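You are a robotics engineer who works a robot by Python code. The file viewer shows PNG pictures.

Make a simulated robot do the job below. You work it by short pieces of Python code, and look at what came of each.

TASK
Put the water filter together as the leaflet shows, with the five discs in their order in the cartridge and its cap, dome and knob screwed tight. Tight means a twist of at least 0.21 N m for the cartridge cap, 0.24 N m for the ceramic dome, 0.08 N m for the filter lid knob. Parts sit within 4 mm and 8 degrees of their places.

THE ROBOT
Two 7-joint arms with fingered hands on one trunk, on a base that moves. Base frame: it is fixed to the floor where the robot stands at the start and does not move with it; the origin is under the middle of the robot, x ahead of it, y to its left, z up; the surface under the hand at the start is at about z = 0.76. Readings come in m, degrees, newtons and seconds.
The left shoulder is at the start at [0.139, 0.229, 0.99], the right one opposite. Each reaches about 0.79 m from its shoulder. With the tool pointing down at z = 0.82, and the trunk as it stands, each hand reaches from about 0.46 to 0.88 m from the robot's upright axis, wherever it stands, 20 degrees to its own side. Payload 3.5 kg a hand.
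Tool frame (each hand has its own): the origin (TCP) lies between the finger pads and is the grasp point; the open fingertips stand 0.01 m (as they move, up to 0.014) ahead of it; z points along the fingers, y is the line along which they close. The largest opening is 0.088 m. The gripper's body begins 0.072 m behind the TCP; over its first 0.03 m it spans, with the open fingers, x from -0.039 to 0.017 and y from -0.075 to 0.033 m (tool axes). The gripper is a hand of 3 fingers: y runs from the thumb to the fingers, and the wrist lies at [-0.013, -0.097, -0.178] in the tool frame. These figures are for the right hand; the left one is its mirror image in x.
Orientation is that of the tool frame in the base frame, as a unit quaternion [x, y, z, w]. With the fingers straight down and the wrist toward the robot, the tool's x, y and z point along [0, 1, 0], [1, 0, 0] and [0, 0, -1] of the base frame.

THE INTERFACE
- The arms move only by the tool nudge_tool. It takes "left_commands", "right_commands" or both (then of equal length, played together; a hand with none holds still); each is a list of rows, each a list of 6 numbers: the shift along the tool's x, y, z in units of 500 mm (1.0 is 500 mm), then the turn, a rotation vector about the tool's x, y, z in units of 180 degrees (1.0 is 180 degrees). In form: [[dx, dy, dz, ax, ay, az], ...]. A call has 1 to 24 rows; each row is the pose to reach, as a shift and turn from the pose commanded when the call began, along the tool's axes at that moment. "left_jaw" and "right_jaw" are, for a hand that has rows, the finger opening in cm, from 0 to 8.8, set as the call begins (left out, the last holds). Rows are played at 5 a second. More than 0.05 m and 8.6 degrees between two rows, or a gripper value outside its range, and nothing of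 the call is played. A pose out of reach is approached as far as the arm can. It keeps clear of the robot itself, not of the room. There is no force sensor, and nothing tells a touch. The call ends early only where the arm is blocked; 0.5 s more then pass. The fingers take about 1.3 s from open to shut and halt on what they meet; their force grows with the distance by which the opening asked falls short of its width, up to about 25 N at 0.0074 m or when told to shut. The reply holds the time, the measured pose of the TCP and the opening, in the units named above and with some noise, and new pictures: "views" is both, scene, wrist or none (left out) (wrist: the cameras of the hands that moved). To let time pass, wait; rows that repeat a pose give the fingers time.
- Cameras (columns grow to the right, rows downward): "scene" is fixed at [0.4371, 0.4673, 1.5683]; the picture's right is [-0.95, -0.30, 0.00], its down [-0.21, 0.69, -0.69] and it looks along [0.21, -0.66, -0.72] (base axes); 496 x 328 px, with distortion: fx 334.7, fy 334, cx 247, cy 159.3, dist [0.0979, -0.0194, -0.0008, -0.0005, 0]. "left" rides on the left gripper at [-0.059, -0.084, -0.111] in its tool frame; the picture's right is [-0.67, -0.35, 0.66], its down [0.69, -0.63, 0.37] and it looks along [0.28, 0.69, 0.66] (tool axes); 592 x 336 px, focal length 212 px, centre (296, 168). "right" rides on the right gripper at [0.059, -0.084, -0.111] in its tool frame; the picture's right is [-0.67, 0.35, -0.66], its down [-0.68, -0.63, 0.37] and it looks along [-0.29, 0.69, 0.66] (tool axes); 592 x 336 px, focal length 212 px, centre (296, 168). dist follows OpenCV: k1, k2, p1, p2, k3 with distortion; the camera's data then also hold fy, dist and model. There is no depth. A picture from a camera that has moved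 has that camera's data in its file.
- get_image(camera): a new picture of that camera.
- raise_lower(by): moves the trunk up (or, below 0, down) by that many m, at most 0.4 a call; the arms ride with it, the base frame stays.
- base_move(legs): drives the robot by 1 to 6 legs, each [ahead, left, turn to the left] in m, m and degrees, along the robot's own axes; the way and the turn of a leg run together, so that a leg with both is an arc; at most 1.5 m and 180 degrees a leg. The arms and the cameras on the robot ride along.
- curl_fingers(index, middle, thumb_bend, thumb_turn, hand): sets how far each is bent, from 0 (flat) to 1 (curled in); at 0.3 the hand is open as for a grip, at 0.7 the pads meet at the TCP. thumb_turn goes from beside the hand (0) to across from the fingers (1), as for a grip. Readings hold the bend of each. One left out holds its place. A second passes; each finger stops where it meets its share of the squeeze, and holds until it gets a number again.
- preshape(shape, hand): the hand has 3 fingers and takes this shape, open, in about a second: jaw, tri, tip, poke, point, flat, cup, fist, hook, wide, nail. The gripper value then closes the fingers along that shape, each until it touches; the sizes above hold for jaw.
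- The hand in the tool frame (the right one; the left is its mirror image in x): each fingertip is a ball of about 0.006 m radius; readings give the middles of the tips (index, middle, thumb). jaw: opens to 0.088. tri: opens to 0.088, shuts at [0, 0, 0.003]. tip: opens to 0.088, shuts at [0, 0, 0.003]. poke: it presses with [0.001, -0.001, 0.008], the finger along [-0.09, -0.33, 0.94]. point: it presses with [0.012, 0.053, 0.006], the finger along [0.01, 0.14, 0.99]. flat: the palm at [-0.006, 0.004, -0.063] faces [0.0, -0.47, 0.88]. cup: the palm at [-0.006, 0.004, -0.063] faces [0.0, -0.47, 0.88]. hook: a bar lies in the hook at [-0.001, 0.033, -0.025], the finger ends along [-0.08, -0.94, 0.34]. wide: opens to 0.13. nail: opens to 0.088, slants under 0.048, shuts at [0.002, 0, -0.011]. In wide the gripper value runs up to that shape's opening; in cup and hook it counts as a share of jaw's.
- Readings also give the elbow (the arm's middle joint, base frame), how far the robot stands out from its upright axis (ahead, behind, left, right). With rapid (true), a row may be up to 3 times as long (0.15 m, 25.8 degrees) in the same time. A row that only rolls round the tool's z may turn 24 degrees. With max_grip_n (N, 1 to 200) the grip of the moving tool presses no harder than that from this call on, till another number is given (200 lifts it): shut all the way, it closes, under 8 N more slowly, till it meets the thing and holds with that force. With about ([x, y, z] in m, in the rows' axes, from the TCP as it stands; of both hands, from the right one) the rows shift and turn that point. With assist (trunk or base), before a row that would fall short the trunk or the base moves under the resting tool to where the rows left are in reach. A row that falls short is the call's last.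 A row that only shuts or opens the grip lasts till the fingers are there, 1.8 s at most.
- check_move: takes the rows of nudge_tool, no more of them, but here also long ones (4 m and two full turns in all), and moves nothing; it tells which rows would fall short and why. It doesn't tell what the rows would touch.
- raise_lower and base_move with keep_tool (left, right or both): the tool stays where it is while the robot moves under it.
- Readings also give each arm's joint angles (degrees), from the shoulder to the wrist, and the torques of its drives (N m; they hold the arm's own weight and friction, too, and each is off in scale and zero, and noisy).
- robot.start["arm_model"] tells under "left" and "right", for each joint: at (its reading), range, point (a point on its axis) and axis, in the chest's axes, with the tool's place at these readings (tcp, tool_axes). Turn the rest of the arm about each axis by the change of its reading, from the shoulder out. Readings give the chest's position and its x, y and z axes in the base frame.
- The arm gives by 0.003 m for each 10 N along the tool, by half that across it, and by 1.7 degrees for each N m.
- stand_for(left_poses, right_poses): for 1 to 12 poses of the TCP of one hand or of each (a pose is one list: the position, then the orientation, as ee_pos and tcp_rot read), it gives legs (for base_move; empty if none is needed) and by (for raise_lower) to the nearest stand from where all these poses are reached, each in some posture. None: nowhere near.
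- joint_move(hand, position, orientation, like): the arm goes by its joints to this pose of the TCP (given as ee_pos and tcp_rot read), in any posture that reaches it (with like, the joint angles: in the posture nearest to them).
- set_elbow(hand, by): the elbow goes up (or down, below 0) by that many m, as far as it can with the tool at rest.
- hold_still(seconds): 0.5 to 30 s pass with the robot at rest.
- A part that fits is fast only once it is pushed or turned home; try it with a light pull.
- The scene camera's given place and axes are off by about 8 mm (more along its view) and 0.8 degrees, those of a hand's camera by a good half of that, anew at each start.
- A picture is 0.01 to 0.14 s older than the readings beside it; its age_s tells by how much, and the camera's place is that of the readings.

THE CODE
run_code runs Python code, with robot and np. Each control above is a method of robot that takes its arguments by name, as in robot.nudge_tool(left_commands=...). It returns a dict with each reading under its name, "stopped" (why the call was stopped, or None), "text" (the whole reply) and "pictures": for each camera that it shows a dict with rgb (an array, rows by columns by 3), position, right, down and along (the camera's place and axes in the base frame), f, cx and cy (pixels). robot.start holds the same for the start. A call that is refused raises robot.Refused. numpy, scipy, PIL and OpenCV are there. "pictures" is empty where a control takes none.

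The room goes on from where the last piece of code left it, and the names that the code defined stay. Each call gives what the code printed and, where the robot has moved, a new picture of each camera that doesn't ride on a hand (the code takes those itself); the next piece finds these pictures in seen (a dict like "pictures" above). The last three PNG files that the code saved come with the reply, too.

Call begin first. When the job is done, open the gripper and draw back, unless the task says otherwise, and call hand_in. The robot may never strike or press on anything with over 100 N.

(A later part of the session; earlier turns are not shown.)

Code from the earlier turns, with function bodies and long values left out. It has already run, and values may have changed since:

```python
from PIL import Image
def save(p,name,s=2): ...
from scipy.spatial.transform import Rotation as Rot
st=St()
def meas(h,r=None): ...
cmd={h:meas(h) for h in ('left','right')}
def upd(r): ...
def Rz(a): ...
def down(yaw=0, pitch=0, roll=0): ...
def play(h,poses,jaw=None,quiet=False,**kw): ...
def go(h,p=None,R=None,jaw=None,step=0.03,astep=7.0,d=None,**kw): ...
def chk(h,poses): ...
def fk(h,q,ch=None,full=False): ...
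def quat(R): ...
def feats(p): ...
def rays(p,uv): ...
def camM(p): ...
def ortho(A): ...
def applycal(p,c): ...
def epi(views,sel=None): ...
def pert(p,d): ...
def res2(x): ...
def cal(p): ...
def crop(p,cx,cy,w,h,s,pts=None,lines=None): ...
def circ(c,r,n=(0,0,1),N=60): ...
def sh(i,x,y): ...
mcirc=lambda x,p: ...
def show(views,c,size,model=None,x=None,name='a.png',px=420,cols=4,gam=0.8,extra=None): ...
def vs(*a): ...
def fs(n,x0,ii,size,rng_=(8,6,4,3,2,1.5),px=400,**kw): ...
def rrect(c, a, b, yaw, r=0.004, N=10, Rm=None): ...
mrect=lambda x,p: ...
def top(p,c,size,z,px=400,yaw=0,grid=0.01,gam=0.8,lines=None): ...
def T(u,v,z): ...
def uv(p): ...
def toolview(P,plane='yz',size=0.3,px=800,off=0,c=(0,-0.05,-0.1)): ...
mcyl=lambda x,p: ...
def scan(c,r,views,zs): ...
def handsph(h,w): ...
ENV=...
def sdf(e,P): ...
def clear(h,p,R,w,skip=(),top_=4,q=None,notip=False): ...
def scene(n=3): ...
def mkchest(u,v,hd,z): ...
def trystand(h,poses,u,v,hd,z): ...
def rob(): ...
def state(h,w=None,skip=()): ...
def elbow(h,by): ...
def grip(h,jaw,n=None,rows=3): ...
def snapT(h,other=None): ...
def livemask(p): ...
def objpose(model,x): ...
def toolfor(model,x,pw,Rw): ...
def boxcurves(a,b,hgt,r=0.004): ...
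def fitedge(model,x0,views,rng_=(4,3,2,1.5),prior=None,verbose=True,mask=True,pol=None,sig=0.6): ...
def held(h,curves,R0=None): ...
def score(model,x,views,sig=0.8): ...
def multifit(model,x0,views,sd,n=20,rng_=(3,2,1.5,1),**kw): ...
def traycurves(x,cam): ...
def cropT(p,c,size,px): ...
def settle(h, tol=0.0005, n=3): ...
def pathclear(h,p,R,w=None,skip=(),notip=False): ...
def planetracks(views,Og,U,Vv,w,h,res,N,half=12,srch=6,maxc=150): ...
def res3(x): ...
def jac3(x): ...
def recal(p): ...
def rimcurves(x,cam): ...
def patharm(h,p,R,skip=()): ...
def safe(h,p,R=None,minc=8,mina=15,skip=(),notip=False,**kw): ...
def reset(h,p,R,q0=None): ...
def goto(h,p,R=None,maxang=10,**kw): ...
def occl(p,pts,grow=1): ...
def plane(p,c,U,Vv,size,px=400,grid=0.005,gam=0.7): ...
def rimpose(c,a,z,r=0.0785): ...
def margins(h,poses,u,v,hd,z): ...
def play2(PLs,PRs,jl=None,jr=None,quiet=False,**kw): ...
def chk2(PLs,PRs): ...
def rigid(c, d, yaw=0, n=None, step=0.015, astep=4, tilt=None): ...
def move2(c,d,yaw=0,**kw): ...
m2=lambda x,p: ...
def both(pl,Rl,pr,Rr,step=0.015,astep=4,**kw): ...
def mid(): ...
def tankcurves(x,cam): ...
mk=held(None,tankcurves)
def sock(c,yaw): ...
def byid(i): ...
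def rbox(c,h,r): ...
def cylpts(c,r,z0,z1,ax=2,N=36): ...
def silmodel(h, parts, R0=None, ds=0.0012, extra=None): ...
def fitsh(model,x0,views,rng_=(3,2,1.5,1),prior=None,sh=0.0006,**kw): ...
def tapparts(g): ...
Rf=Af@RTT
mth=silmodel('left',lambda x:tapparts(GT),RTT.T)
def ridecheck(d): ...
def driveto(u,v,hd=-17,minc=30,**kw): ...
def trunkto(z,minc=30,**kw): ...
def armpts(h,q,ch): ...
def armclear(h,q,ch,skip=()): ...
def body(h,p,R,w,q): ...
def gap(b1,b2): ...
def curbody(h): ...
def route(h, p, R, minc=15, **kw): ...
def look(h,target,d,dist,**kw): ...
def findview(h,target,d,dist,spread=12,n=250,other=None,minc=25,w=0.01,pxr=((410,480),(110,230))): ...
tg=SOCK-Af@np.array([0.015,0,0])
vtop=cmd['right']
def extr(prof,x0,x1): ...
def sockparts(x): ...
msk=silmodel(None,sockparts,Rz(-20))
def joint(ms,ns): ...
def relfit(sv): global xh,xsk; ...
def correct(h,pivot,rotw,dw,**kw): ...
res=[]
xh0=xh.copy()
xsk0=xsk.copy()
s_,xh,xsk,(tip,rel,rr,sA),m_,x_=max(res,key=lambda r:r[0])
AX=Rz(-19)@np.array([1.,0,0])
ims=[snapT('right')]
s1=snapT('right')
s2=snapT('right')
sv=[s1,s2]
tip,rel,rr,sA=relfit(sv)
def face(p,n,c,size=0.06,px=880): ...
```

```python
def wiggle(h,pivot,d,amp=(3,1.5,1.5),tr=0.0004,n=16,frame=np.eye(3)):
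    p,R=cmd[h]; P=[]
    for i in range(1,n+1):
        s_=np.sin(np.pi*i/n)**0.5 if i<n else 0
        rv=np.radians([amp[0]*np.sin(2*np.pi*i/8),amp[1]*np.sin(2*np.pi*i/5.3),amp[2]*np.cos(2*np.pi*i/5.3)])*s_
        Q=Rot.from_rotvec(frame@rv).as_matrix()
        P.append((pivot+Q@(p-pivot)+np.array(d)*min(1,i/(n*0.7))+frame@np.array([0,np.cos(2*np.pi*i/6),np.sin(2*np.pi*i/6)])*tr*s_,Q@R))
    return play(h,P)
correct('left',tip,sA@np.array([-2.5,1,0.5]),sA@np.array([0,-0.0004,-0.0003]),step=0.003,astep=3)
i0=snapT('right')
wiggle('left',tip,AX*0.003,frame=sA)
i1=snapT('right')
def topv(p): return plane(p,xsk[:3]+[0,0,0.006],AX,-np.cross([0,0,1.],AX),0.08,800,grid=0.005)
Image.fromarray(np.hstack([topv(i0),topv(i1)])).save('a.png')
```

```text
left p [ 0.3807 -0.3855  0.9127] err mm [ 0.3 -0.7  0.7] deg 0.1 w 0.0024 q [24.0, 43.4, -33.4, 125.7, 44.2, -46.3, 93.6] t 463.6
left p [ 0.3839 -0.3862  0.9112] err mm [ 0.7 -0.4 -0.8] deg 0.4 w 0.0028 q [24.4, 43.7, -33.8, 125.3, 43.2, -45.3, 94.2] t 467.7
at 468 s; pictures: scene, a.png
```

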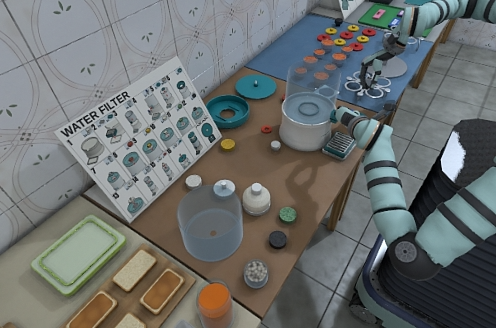

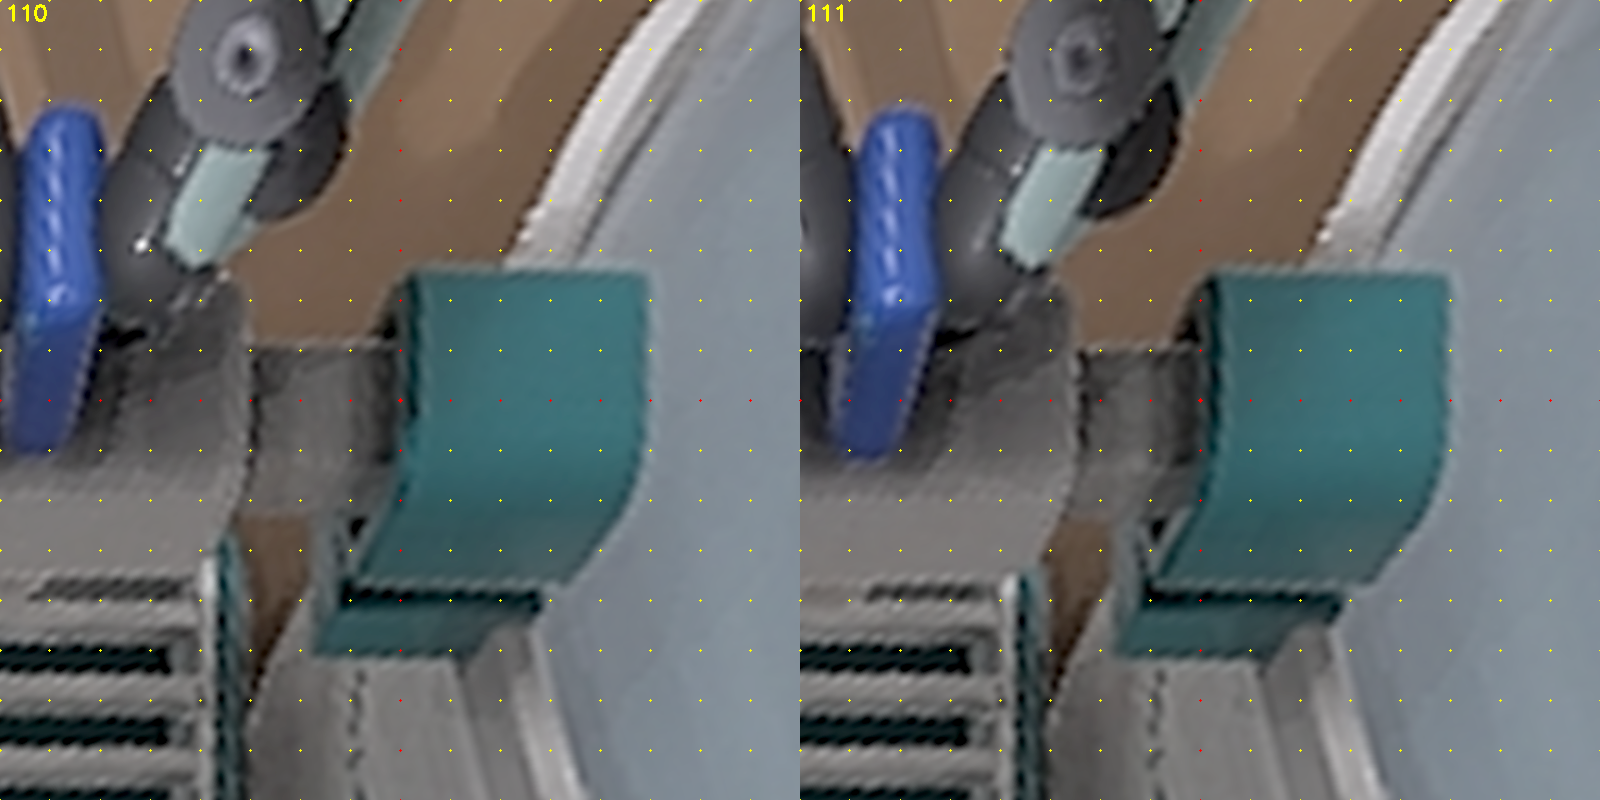

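```python
wiggle('left',tip,AX*0.0035,amp=(2,1.2,1.2),tr=0.0003,frame=sA); i0=snapT('right')
wiggle('left',tip,AX*0.0035,amp=(2,1.2,1.2),tr=0.0003,frame=sA); i1=snapT('right')
Image.fromarray(np.hstack([topv(i0),topv(i1)])).save('a.png')
```

```text
left p [ 0.3881 -0.3881  0.9124] err mm [ 1.6 -1.2  0.4] deg 0.3 w 0.0028 q [25.1, 43.6, -33.7, 124.7, 44.4, -45.7, 93.9] t 471.8
left p [ 0.3903 -0.3885  0.9119] err mm [ 0.5 -0.4 -0.1] deg 0.4 w 0.0029 q [25.2, 43.2, -33.5, 124.0, 44.8, -45.6, 93.3] t 475.8
at 476 s; pictures: scene, a.png
```

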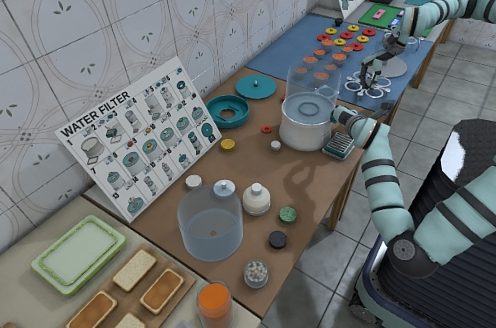

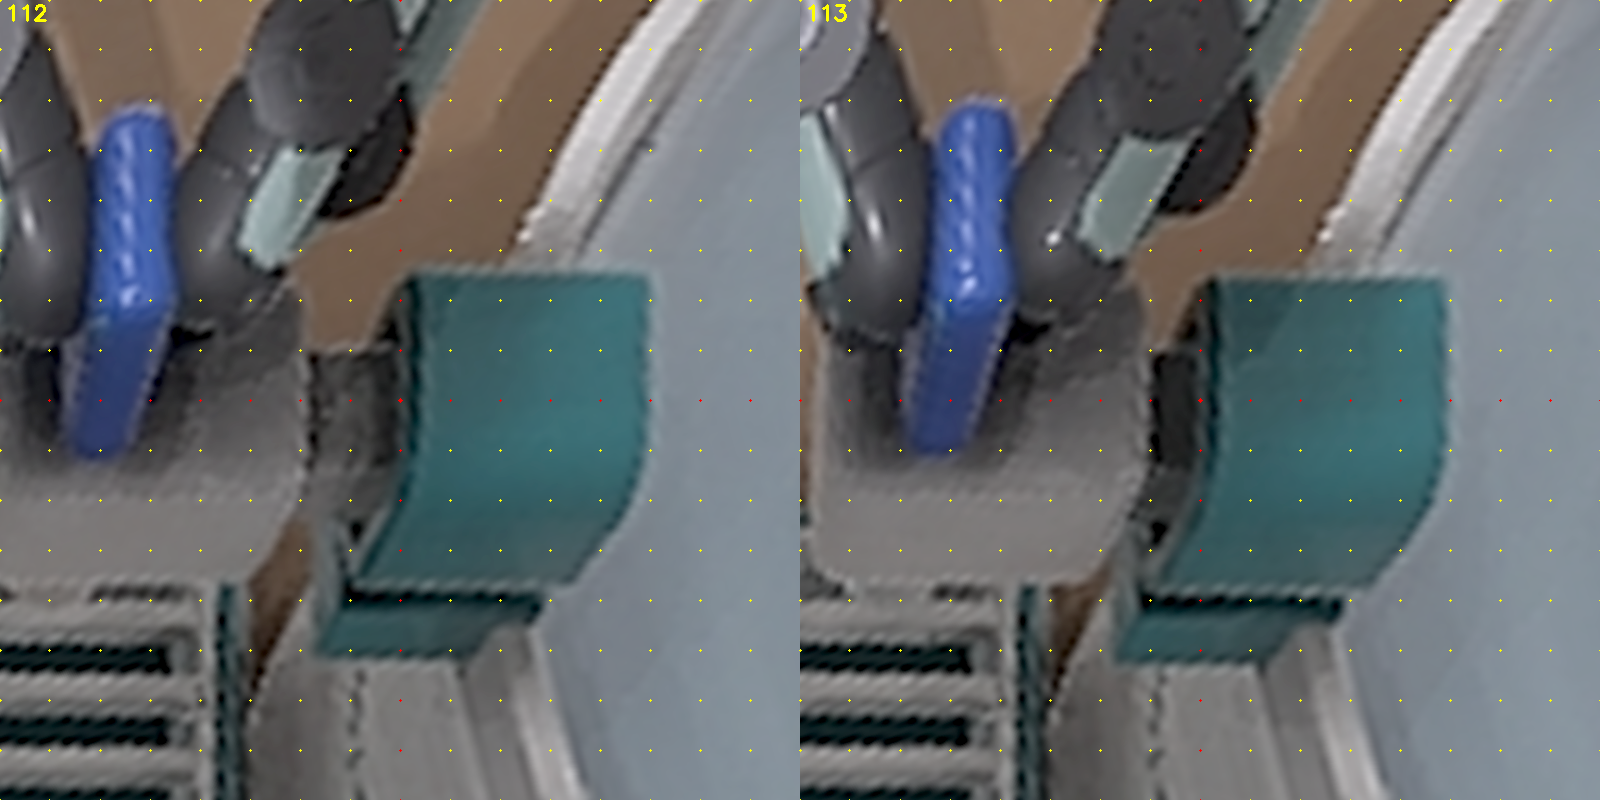

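```python
wiggle('left',tip,AX*0.0035,amp=(1.5,1,1),tr=0.0002,frame=sA); i0=snapT('right')
wiggle('left',tip,AX*0.003,amp=(1.5,1,1),tr=0.0002,frame=sA); i1=snapT('right')
Image.fromarray(np.hstack([topv(i0),topv(i1)])).save('a.png')
```

```text
left p [ 0.3945 -0.3896  0.9124] err mm [ 1.4 -0.4  0.4] deg 0.4 w 0.0023 q [25.9, 42.9, -33.5, 123.3, 45.2, -45.7, 92.9] t 480.0
left p [ 0.396  -0.3905  0.9125] err mm [ 0.  -0.3  0.5] deg 0.5 w 0.0033 q [26.0, 42.9, -33.4, 122.6, 45.8, -44.7, 92.0] t 483.9
at 484 s; pictures: scene, a.png
```

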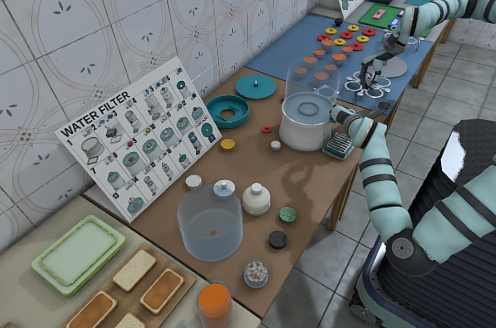

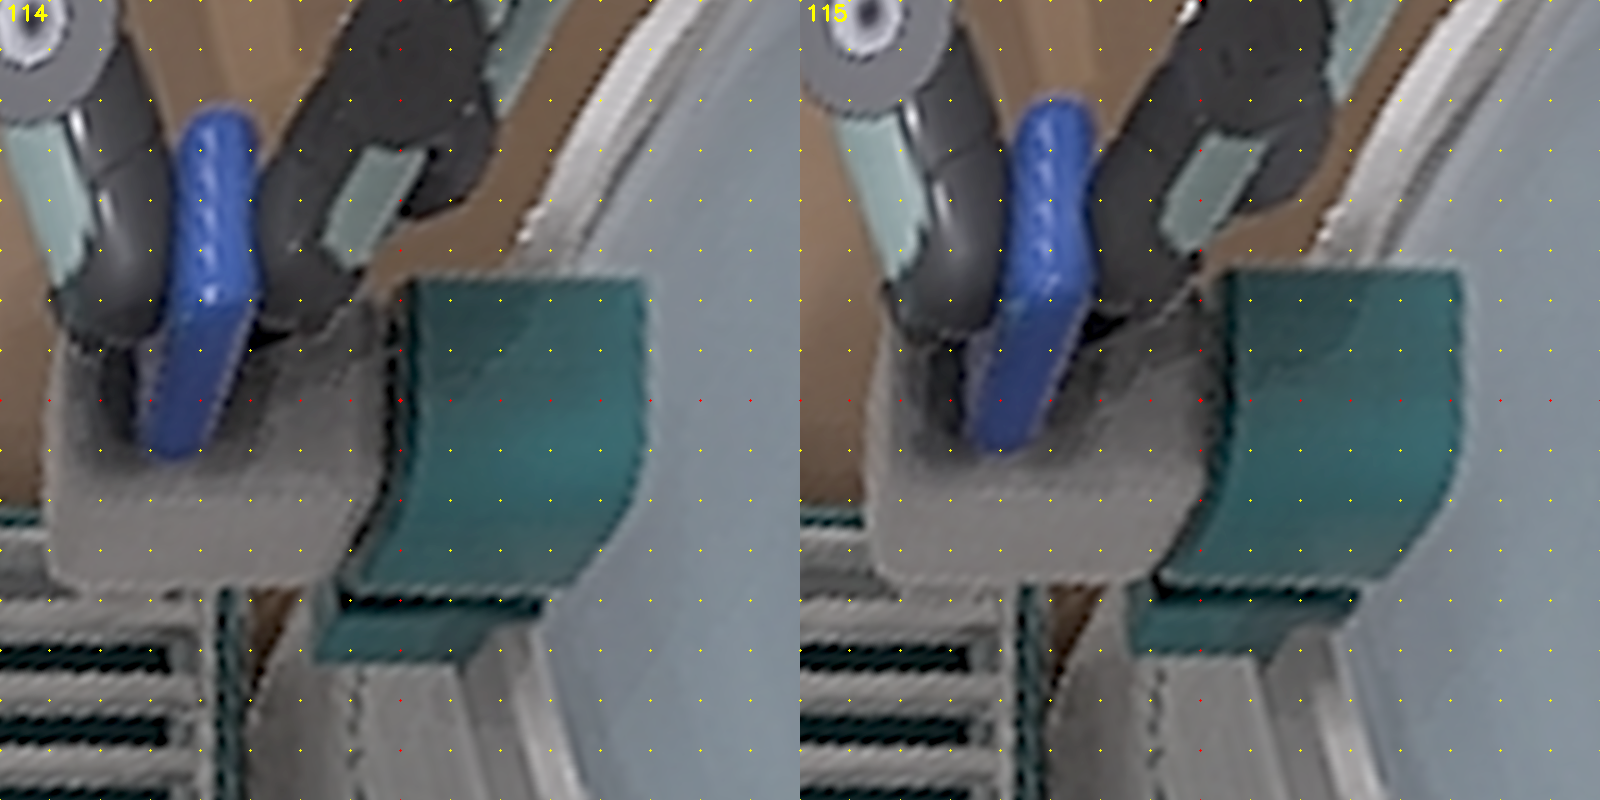

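```python
go('left',d=-AX*0.002,step=0.0007); i0=snapT('right')
go('left',d=-AX*0.002,step=0.0007); i1=snapT('right')
Image.fromarray(np.hstack([topv(i0),topv(i1)])).save('a.png')
```

```text
left p [ 0.3938 -0.3902  0.9132] err mm [-0.3 -0.7  1.2] deg 0.4 w 0.0033 q [25.6, 42.8, -33.3, 123.0, 45.4, -45.0, 92.2] t 485.2
left p [ 0.393  -0.3904  0.9134] err mm [ 0.8 -1.5  1.4] deg 0.6 w 0.0028 q [25.5, 42.8, -33.2, 123.3, 45.3, -45.2, 92.3] t 486.4
at 487 s; pictures: scene, a.png
```

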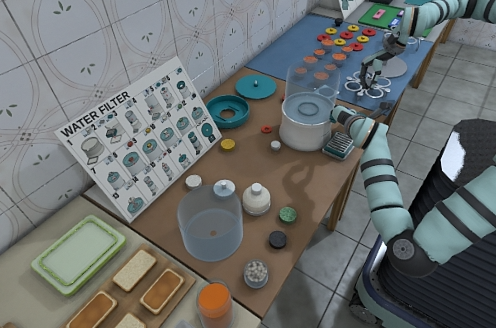

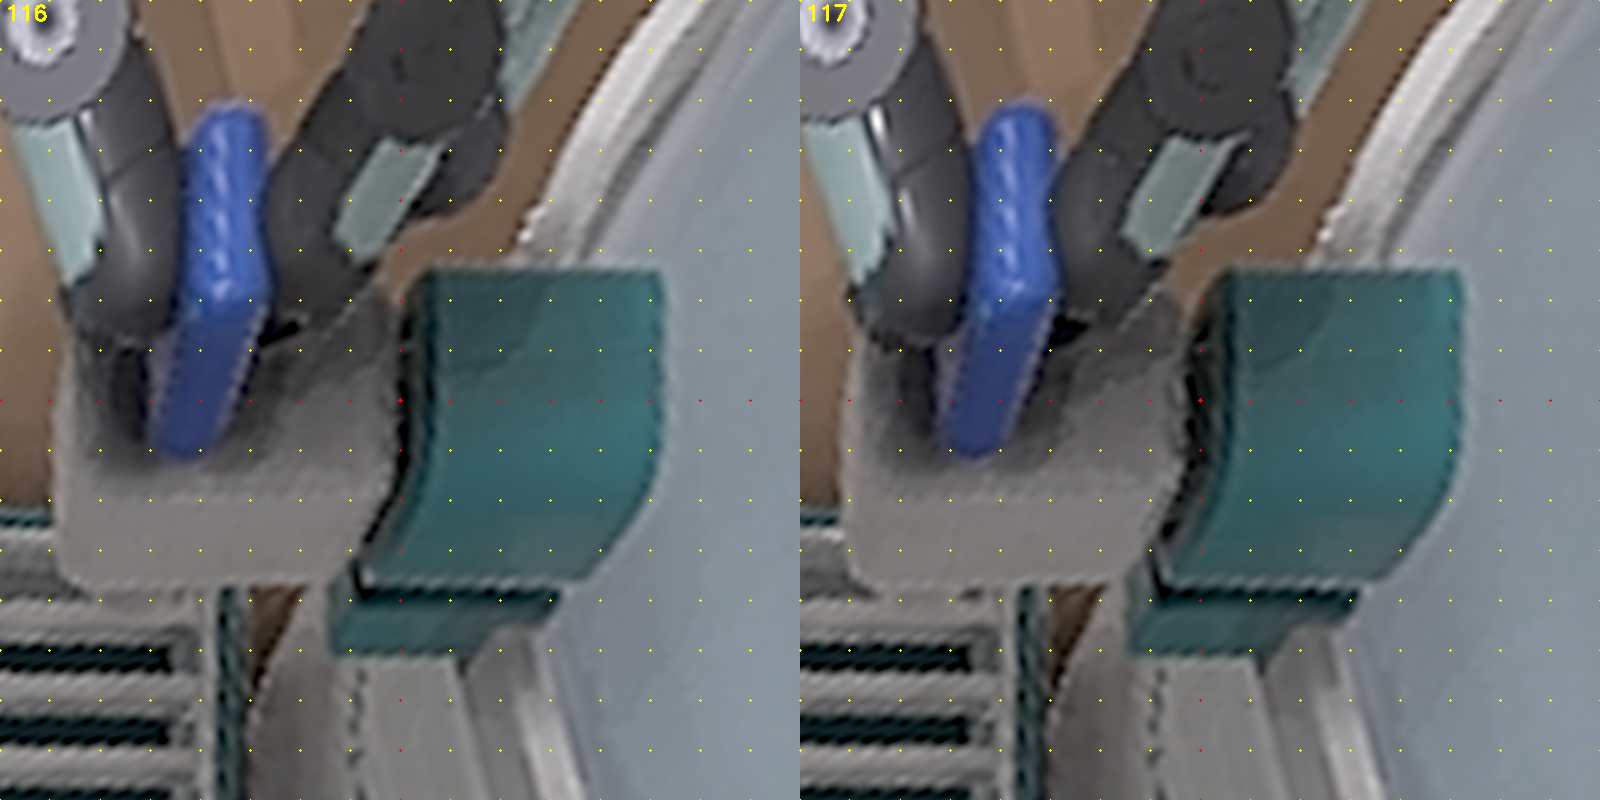

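```python
go('left',d=AX*0.0042,step=0.0007)
grip('left',2.0,rows=4); i0=snapT('right')
go('left',d=-cmd['left'][1][:,2]*0.03,step=0.006)
i1=snapT('right')
TC=np.array([0.5123,-0.4329,0])+AX*0.003
ENV['lower']=('tube',TC[:2],0.079,0.861,1.005)
Image.fromarray(np.hstack([topv(i0),topv(i1)])).save('a.png')
xk=fitedge(mk,[TC[0],TC[1],0.862,0,0,0,0.143],[i1,s1],(2,1.5,1),prior=[.01,.01,1e-4,1e-4,1e-4,1e-4,1e-4])
pr_,Rr=rimpose(TC,-19,0.987,0.0788); Rr=down(-19)
print(clear('right',pr_,Rr,0.03,skip=('lower',)),chk('right',[(pr_+[0,0,0.08],Rr),(pr_,Rr)]))
```

```text
left p [ 0.3971 -0.3917  0.913 ] err mm [ 1.  -1.4  1. ] deg 0.5 w 0.0028 q [26.1, 42.8, -33.4, 122.5, 45.8, -44.9, 92.0] t 488.4
left p [ 0.3975 -0.3915  0.9126] err mm [ 1.4 -1.2  0.6] deg 0.4 w 0.0205 q [26.0, 42.8, -33.4, 122.5, 45.7, -44.7, 91.9] t 490.1
   tips [[-0.0047, 0.0159, 0.004], [0.0093, 0.0159, 0.0031], [0.0006, -0.0156, 0.002]] bend [0.61, 0.61, 0.6, 1.0]
left p [ 0.4037 -0.3655  0.9286] err mm [ 1.4 -0.   0.8] deg 0.6 w 0.0205 q [25.6, 48.7, -30.9, 124.9, 50.4, -43.1, 91.5] t 491.9
fit [ 0.5138 -0.4354  0.8618 -0.0001  0.     -0.      0.143 ] [(53, 0.29), (39, 0.33)]
[(106, 'stand', 'tip'), (173, 'cart', 'tip'), (213, 'collar', 'tip'), (217, 'table', 'tip')] every row is in reach
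right fingertips at the last pose, as now bent (base frame): [[0.601, -0.459, 0.985], [0.595, -0.472, 0.985], [0.578, -0.456, 0.985]]
at 492 s; pictures: scene, a.png
```

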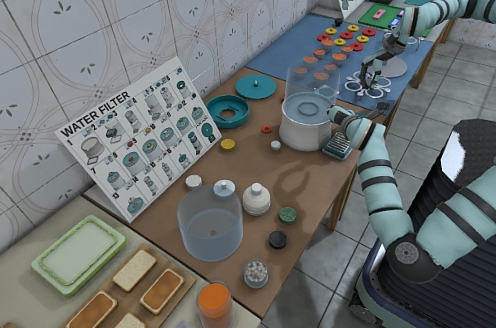

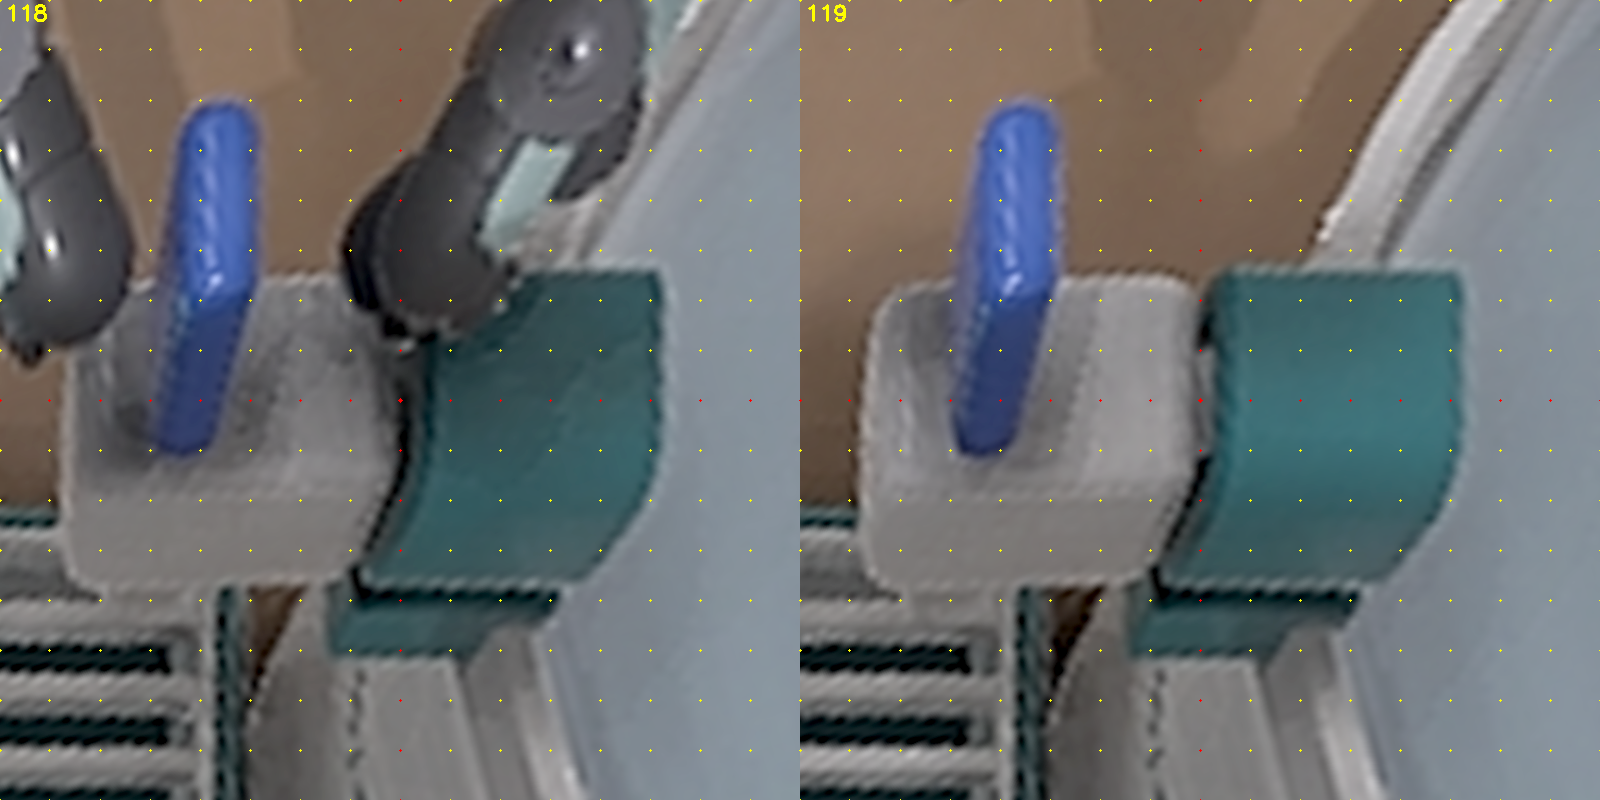

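```python
SF=xsk[:3]+AX*0.0015+[0,0,0.001]; FACE=SF-AX*0.033
go('left',d=-AX*0.045+[0,0,0.0],jaw=0.8,step=0.015)
Rpush=Rz(35)@Rf; grip('left',0.8)
tipi=np.array(st.r['left_fingertips'][0]); ppush=FACE-AX*0.0068+[0,0,0.001]-Rpush@tipi
print(clear('left',ppush,Rpush,0.008),chk('left',[(ppush-AX*0.02,Rpush),(ppush+AX*0.01,Rpush)]))
go('left',cmd['left'][0]-AX*0.015,Rpush,astep=5)
go('left',ppush-AX*0.012,step=0.01); i0=snapT('right')
go('left',ppush-AX*0.003,step=0.003); i1=snapT('right'); state('left')
def topv2(p): return plane(p,xsk[:3]+[0,0,0.006]-AX*0.015,AX,-np.cross([0,0,1.],AX),0.1,800,grid=0.005)
Image.fromarray(np.hstack([topv2(i0),topv2(i1)])).save('a.png')
```

```text
left p [ 0.3621 -0.3519  0.9288] err mm [ 2.4 -1.1  1. ] deg 0.5 w 0.011 q [18.2, 49.0, -28.8, 133.4, 46.1, -46.2, 94.6] t 493.5
left p [ 0.3622 -0.352   0.9287] err mm [ 2.5 -1.2  0.9] deg 0.5 w 0.0091 q [18.2, 49.0, -28.9, 133.3, 46.2, -46.1, 94.6] t 494.2
   tips [[-0.0051, 0.0091, 0.0036], [0.0089, 0.0098, 0.0025], [-0.0001, -0.0112, 0.0021]] bend [0.66, 0.67, 0.66, 1.0]
[(45, 'stand', 'tip'), (55, 'lower', 'tip'), (77, 'tray', 'tip'), (107, 'table', 'tip')] every row is in reach
left fingertips at the last pose, as now bent (base frame): [[0.392, -0.389, 0.887], [0.39, -0.382, 0.874], [0.371, -0.391, 0.883]]
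left p [ 0.3454 -0.3458  0.9277] err mm [-0.1  0.1 -0.1] deg 0.2 w 0.0091 q [1.7, 18.8, -30.1, 143.4, 10.2, -74.9, 116.2] t 496.0
left p [ 0.36   -0.3795  0.8833] err mm [ 0.3 -0.9  0.4] deg 0.2 w 0.0091 q [3.2, 16.2, -33.7, 131.7, 1.1, -64.5, 116.7] t 497.7
left p [ 0.368  -0.3823  0.8836] err mm [-0.2 -0.8  0.7] deg 0.2 w 0.0091 q [4.9, 16.5, -33.2, 130.4, 2.0, -64.7, 117.3] t 499.2
clear [(47, 'stand', 'tip'), (58, 'lower', 'tip'), (78, 'tray', 'tip'), (107, 'table', 'tip')] arm (192, 'table') elbow [0.0966 0.0076 0.85  ] chest z 1.1474
at 500 s; pictures: scene, a.png
```

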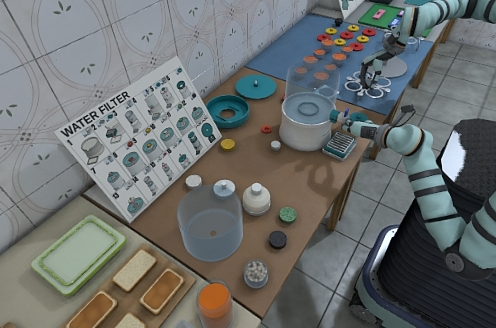

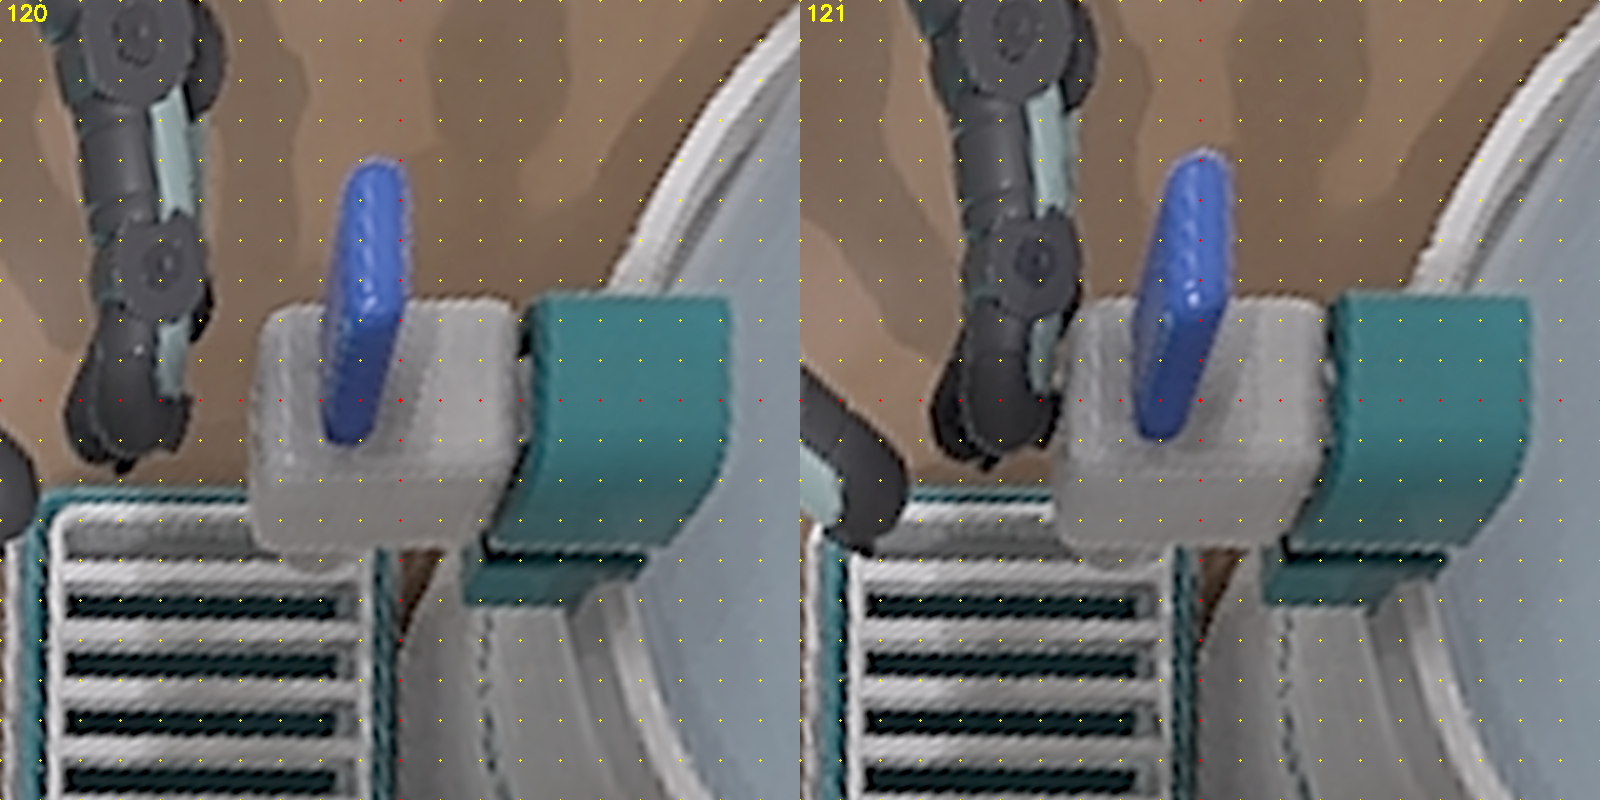

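```python
go('left',d=AX*0.0015,step=0.0005); i0=snapT('right'); print(st.r['left_fingertips'],st.r['left_joint torques'])
go('left',d=AX*0.0015,step=0.0005); i1=snapT('right'); print(st.r['left_fingertips'],st.r['left_joint torques'])
Image.fromarray(np.hstack([topv2(i0),topv2(i1)])).save('a.png')
```

```text
left p [ 0.3695 -0.3839  0.8835] err mm [-0.2 -1.9  0.6] deg 0.2 w 0.0091 q [5.1, 16.4, -33.1, 130.2, 2.2, -64.7, 117.2] t 500.5
[[-0.0048, 0.0085, 0.0027], [0.0089, 0.0098, 0.0025], [-0.0001, -0.0112, 0.0021]] [5.96, -1.01, 1.05, 7.17, -0.38, 0.55, -0.01]
left p [ 0.3714 -0.3829  0.8833] err mm [ 0.3 -0.4  0.4] deg 0.4 w 0.0094 q [5.3, 16.5, -33.0, 130.1, 2.3, -64.6, 117.2] t 501.8
[[-0.0048, 0.0085, 0.0027], [0.0089, 0.0098, 0.0025], [-0.0001, -0.0112, 0.0021]] [5.75, 0.77, 1.66, 6.23, -0.46, 0.33, -0.02]
at 502 s; pictures: scene, a.png
```

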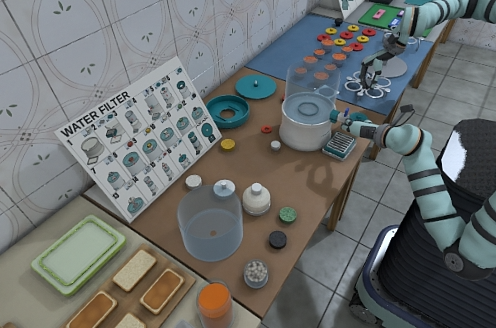

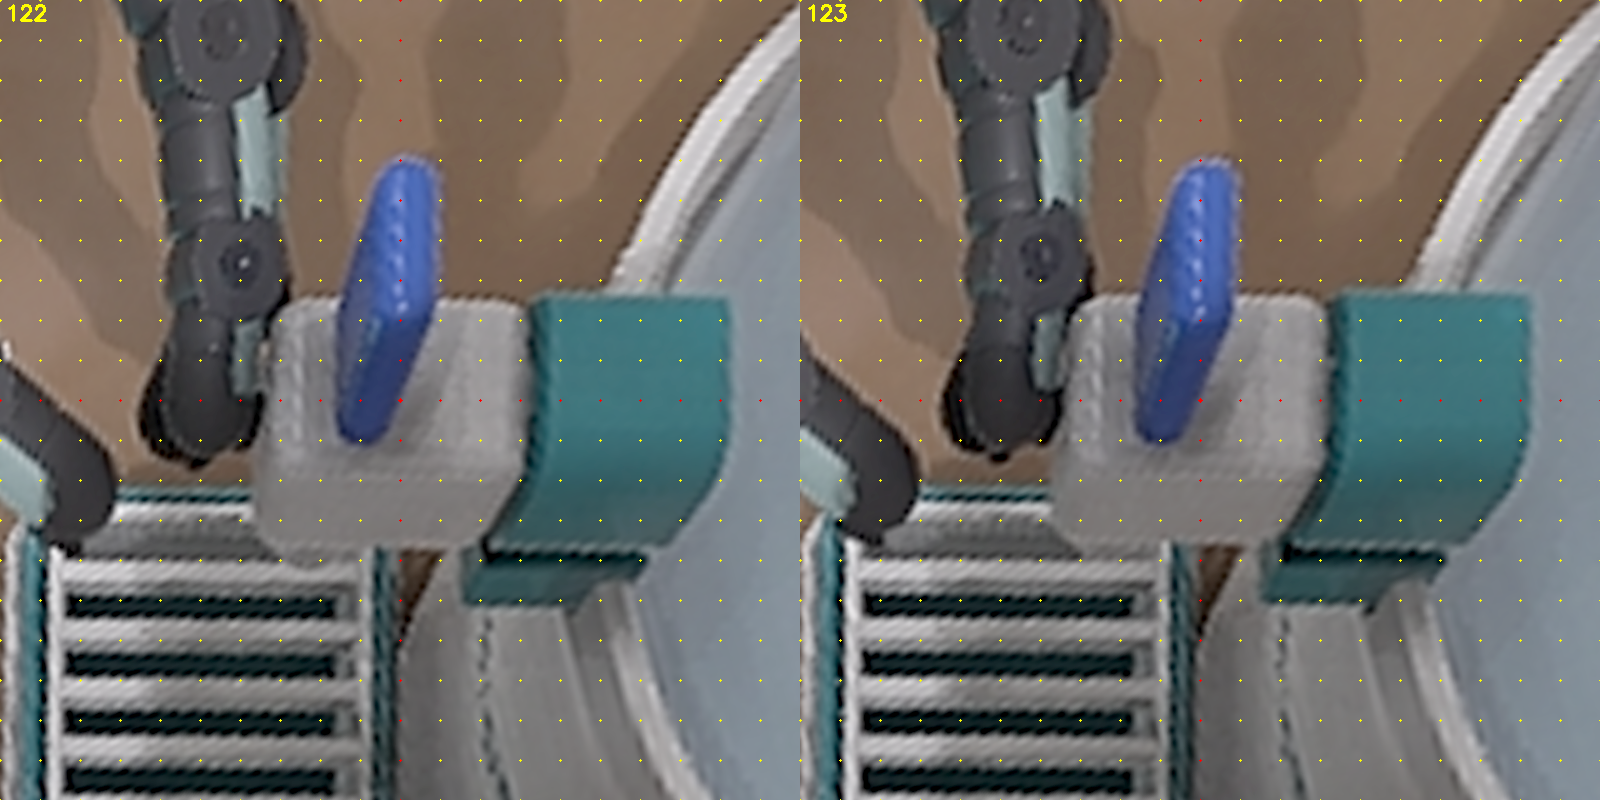

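```python
go('left',d=-AX*0.001)
TC=np.array([0.5143,-0.4348,0]); pr_,_=rimpose(TC,-19,0.987,0.0788); Rr=down(-19)
route('right',pr_+[0,0,0.06],Rr,jaw=3.0); state('right')
a=snapT('right')
xl=fitedge(m2,[*TC[:2],1.005,0.080],[a],(3,2,1.5,1),prior=[.01,.01,.0003,1e-5])
TC[:2]=xl[:2]; pr_,_=rimpose(TC,-19,0.987,0.0788)
go('right',pr_,step=0.012); grip('right',1.0,n=200); grip('right',0)
go('right',d=[0,0,-0.004],step=0.001)
def tq(h,n=6):
    A=[]
    for i in range(n): r=upd(robot.hold_still(seconds=0.5)); A.append(r[h+'_joint torques'])
    return np.mean(A,0)
def jac(h):
    P,RR,pts,axs=fk(h,st.r[h+'_joint angles'],None,True); return np.vstack([np.cross(axs,P-pts).T,axs.T])
def force(h,dt):
    J=jac(h); w=1/np.array([0.8,0.8,0.4,0.4,0.06,0.06,0.06]); return np.linalg.lstsq((J[:3].T)*w[:,None],dt*w,rcond=None)[0]
t0=tq('left',4)
for k in range(3):
    go('left',d=AX*0.0025,step=0.0008); t1=tq('left',2); print('  F',uv(force('left',t1-t0)).round(1),st.r['left_fingertips'],meas('right')[0]-cmd['right'][0])
save(scene(),'a.png',3)
```

```text
left p [ 0.3697 -0.3836  0.8842] err mm [-0.4 -1.4  1.3] deg 0.4 w 0.0088 q [5.1, 16.4, -33.1, 130.3, 2.2, -64.7, 117.2] t 502.9
right p [ 0.588  -0.4606  1.0472] err mm [-0.8 -0.1  0.2] deg 0.2 w 0.028 q [101.6, 15.7, -61.7, 47.9, 82.1, -93.5, 83.0] t 507.3
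clear [(37, 'lower', 'tip'), (165, 'stand', 'tip'), (221, 'cart', 'tip'), (268, 'collar', 'tip')] arm (168, 'lower') elbow [ 0.4041 -0.486   1.1829] chest z 1.1461
fit [ 0.512  -0.4348  1.0047  0.08  ] [(40, 0.26)]
right p [ 0.5859 -0.4606  0.9893] err mm [-0.6 -0.2  2.3] deg 0.2 w 0.028 q [95.5, 15.4, -64.1, 51.6, 76.6, -88.9, 85.3] t 509.5
right p [ 0.586  -0.4609  0.9893] err mm [-0.5 -0.5  2.3] deg 0.2 w 0.0106 q [95.5, 15.4, -64.1, 51.5, 76.6, -88.9, 85.3] t 510.9
   tips [[0.0054, 0.0105, 0.0025], [-0.0089, 0.0117, 0.0034], [0.0009, -0.0123, 0.0016]] bend [0.65, 0.65, 0.65, 1.0]
right p [ 0.5859 -0.4615  0.9873] err mm [-0.6 -1.1  0.3] deg 0.3 w 0.0002 q [95.6, 15.4, -64.1, 51.6, 76.5, -88.9, 85.4] t 512.2
   tips [[0.0046, 0.0038, 0.0041], [-0.0071, 0.0038, 0.0026], [0.0011, -0.0038, 0.0022]] bend [0.69, 0.71, 0.7, 1.0]
right p [ 0.5868 -0.4599  0.9862] err mm [0.3 0.5 3.2] deg 0.3 w 0.0002 q [95.4, 15.3, -64.2, 51.2, 76.1, -88.5, 85.1] t 513.1
left p [ 0.3715 -0.3823  0.8838] err mm [-1.   0.7  0.9] deg 0.4 w 0.0083 q [5.4, 16.4, -32.9, 130.0, 2.5, -64.7, 117.1] t 516.1
  F [2.8 0.  0.8] [[-0.0055, 0.0092, 0.0025], [0.0089, 0.0098, 0.0025], [-0.0001, -0.0112, 0.0021]] [-0.0002  0.0004  0.0028]
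left p [ 0.3727 -0.3821  0.8839] err mm [-2.2  1.7  1. ] deg 0.5 w 0.0091 q [5.6, 16.4, -32.7, 129.8, 2.7, -64.5, 117.0] t 518.5
  F [10.  -0.2  2.1] [[-0.0052, 0.0084, 0.0027], [0.0101, 0.0104, 0.0041], [-0.0001, -0.0112, 0.0021]] [ 0.0004 -0.0029  0.0045]
left p [ 0.3744 -0.3833  0.8849] err mm [-2.8  1.3  2. ] deg 0.5 w 0.0078 q [5.9, 16.3, -32.5, 129.6, 3.1, -64.6, 116.8] t 520.7
  F [18.5 -1.4  2.2] [[-0.0054, 0.0092, 0.0031], [0.0101, 0.0104, 0.0041], [-0.0001, -0.0112, 0.0021]] [ 0.0022 -0.0025  0.0027]
at 522 s; pictures: scene, a.png
```

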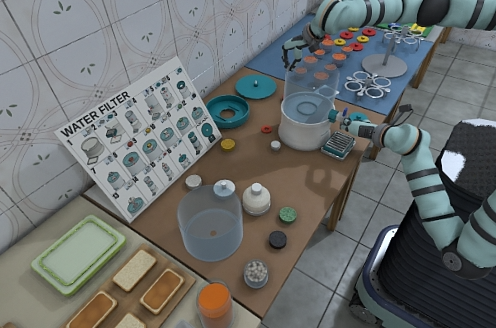

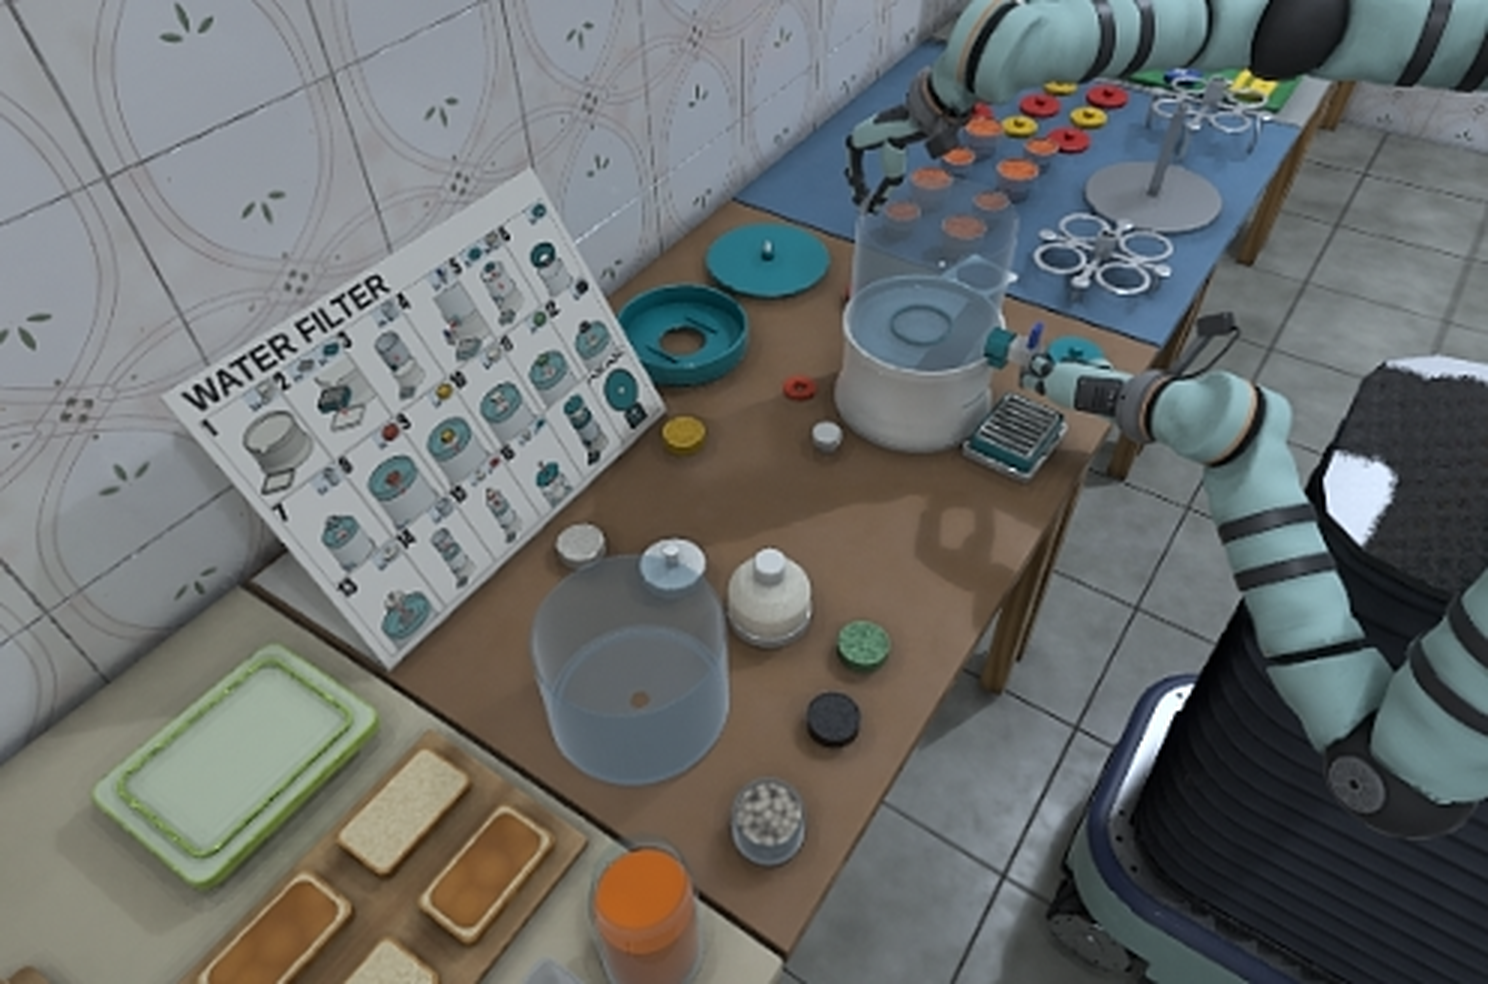

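```python
go('left',d=AX*0.002,step=0.0008); t1=tq('left',2); print('  F',uv(force('left',t1-t0)).round(1))
go('left',d=-AX*0.010,step=0.002); go('left',d=-AX*0.012,step=0.006)
go('right',d=[0,0,0.004],step=0.002); grip('right',3.0); go('right',d=[0,0,0.06],step=0.012)
grip('right',1.0)
route('right',*vtop); i0=snapT('right')
Image.fromarray(np.hstack([topv2(i0),topv2(i1)])).save('a.png')
```

```text
left p [ 0.3763 -0.3837  0.8845] err mm [-2.8  1.6  1.6] deg 0.5 w 0.0083 q [6.1, 16.3, -32.4, 129.4, 3.2, -64.5, 116.8] t 522.7
  F [21.3 -1.3  3. ]
left p [ 0.3681 -0.3806  0.884 ] err mm [-1.6  1.4  1.1] deg 0.4 w 0.0092 q [4.5, 16.2, -33.0, 130.7, 2.1, -64.5, 116.6] t 525.1
left p [ 0.3596 -0.3791  0.8832] err mm [ 1.3 -1.   0.3] deg 0.3 w 0.0092 q [3.2, 16.6, -34.0, 131.9, 0.9, -64.8, 117.3] t 526.0
right p [ 0.5882 -0.4618  0.9878] err mm [ 1.7 -1.4  0.8] deg 0.5 w 0.0002 q [95.5, 15.3, -64.0, 51.1, 76.2, -88.7, 85.1] t 526.8
right p [ 0.5852 -0.4606  0.9869] err mm [-1.3 -0.2 -0.1] deg 0.2 w 0.0281 q [95.5, 15.3, -64.0, 51.2, 76.4, -88.8, 85.1] t 528.7
   tips [[0.0045, 0.0208, 0.0026], [-0.0094, 0.0207, 0.0041], [-0.0003, -0.0221, 0.0028]] bend [0.56, 0.56, 0.57, 1.0]
right p [ 0.5847 -0.4606  1.0475] err mm [-1.8 -0.2  0.5] deg 0.3 w 0.028 q [100.7, 16.0, -60.2, 49.6, 81.2, -95.0, 84.0] t 530.1
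right p [ 0.5852 -0.4609  1.0476] err mm [-1.3 -0.5  0.6] deg 0.2 w 0.0097 q [100.7, 15.9, -60.2, 49.4, 81.2, -94.9, 83.9] t 531.5
   tips [[0.005, 0.0111, 0.004], [-0.0083, 0.0111, 0.0031], [0.0, -0.0119, 0.0031]] bend [0.65, 0.66, 0.66, 1.0]
right p [ 0.3458 -0.5122  0.9288] err mm [-0.3 -0.1 -0.8] deg 0.2 w 0.0097 q [65.3, 56.6, -55.6, 121.4, 90.3, -91.2, 133.4] t 535.9
at 536 s; pictures: scene, a.png
```

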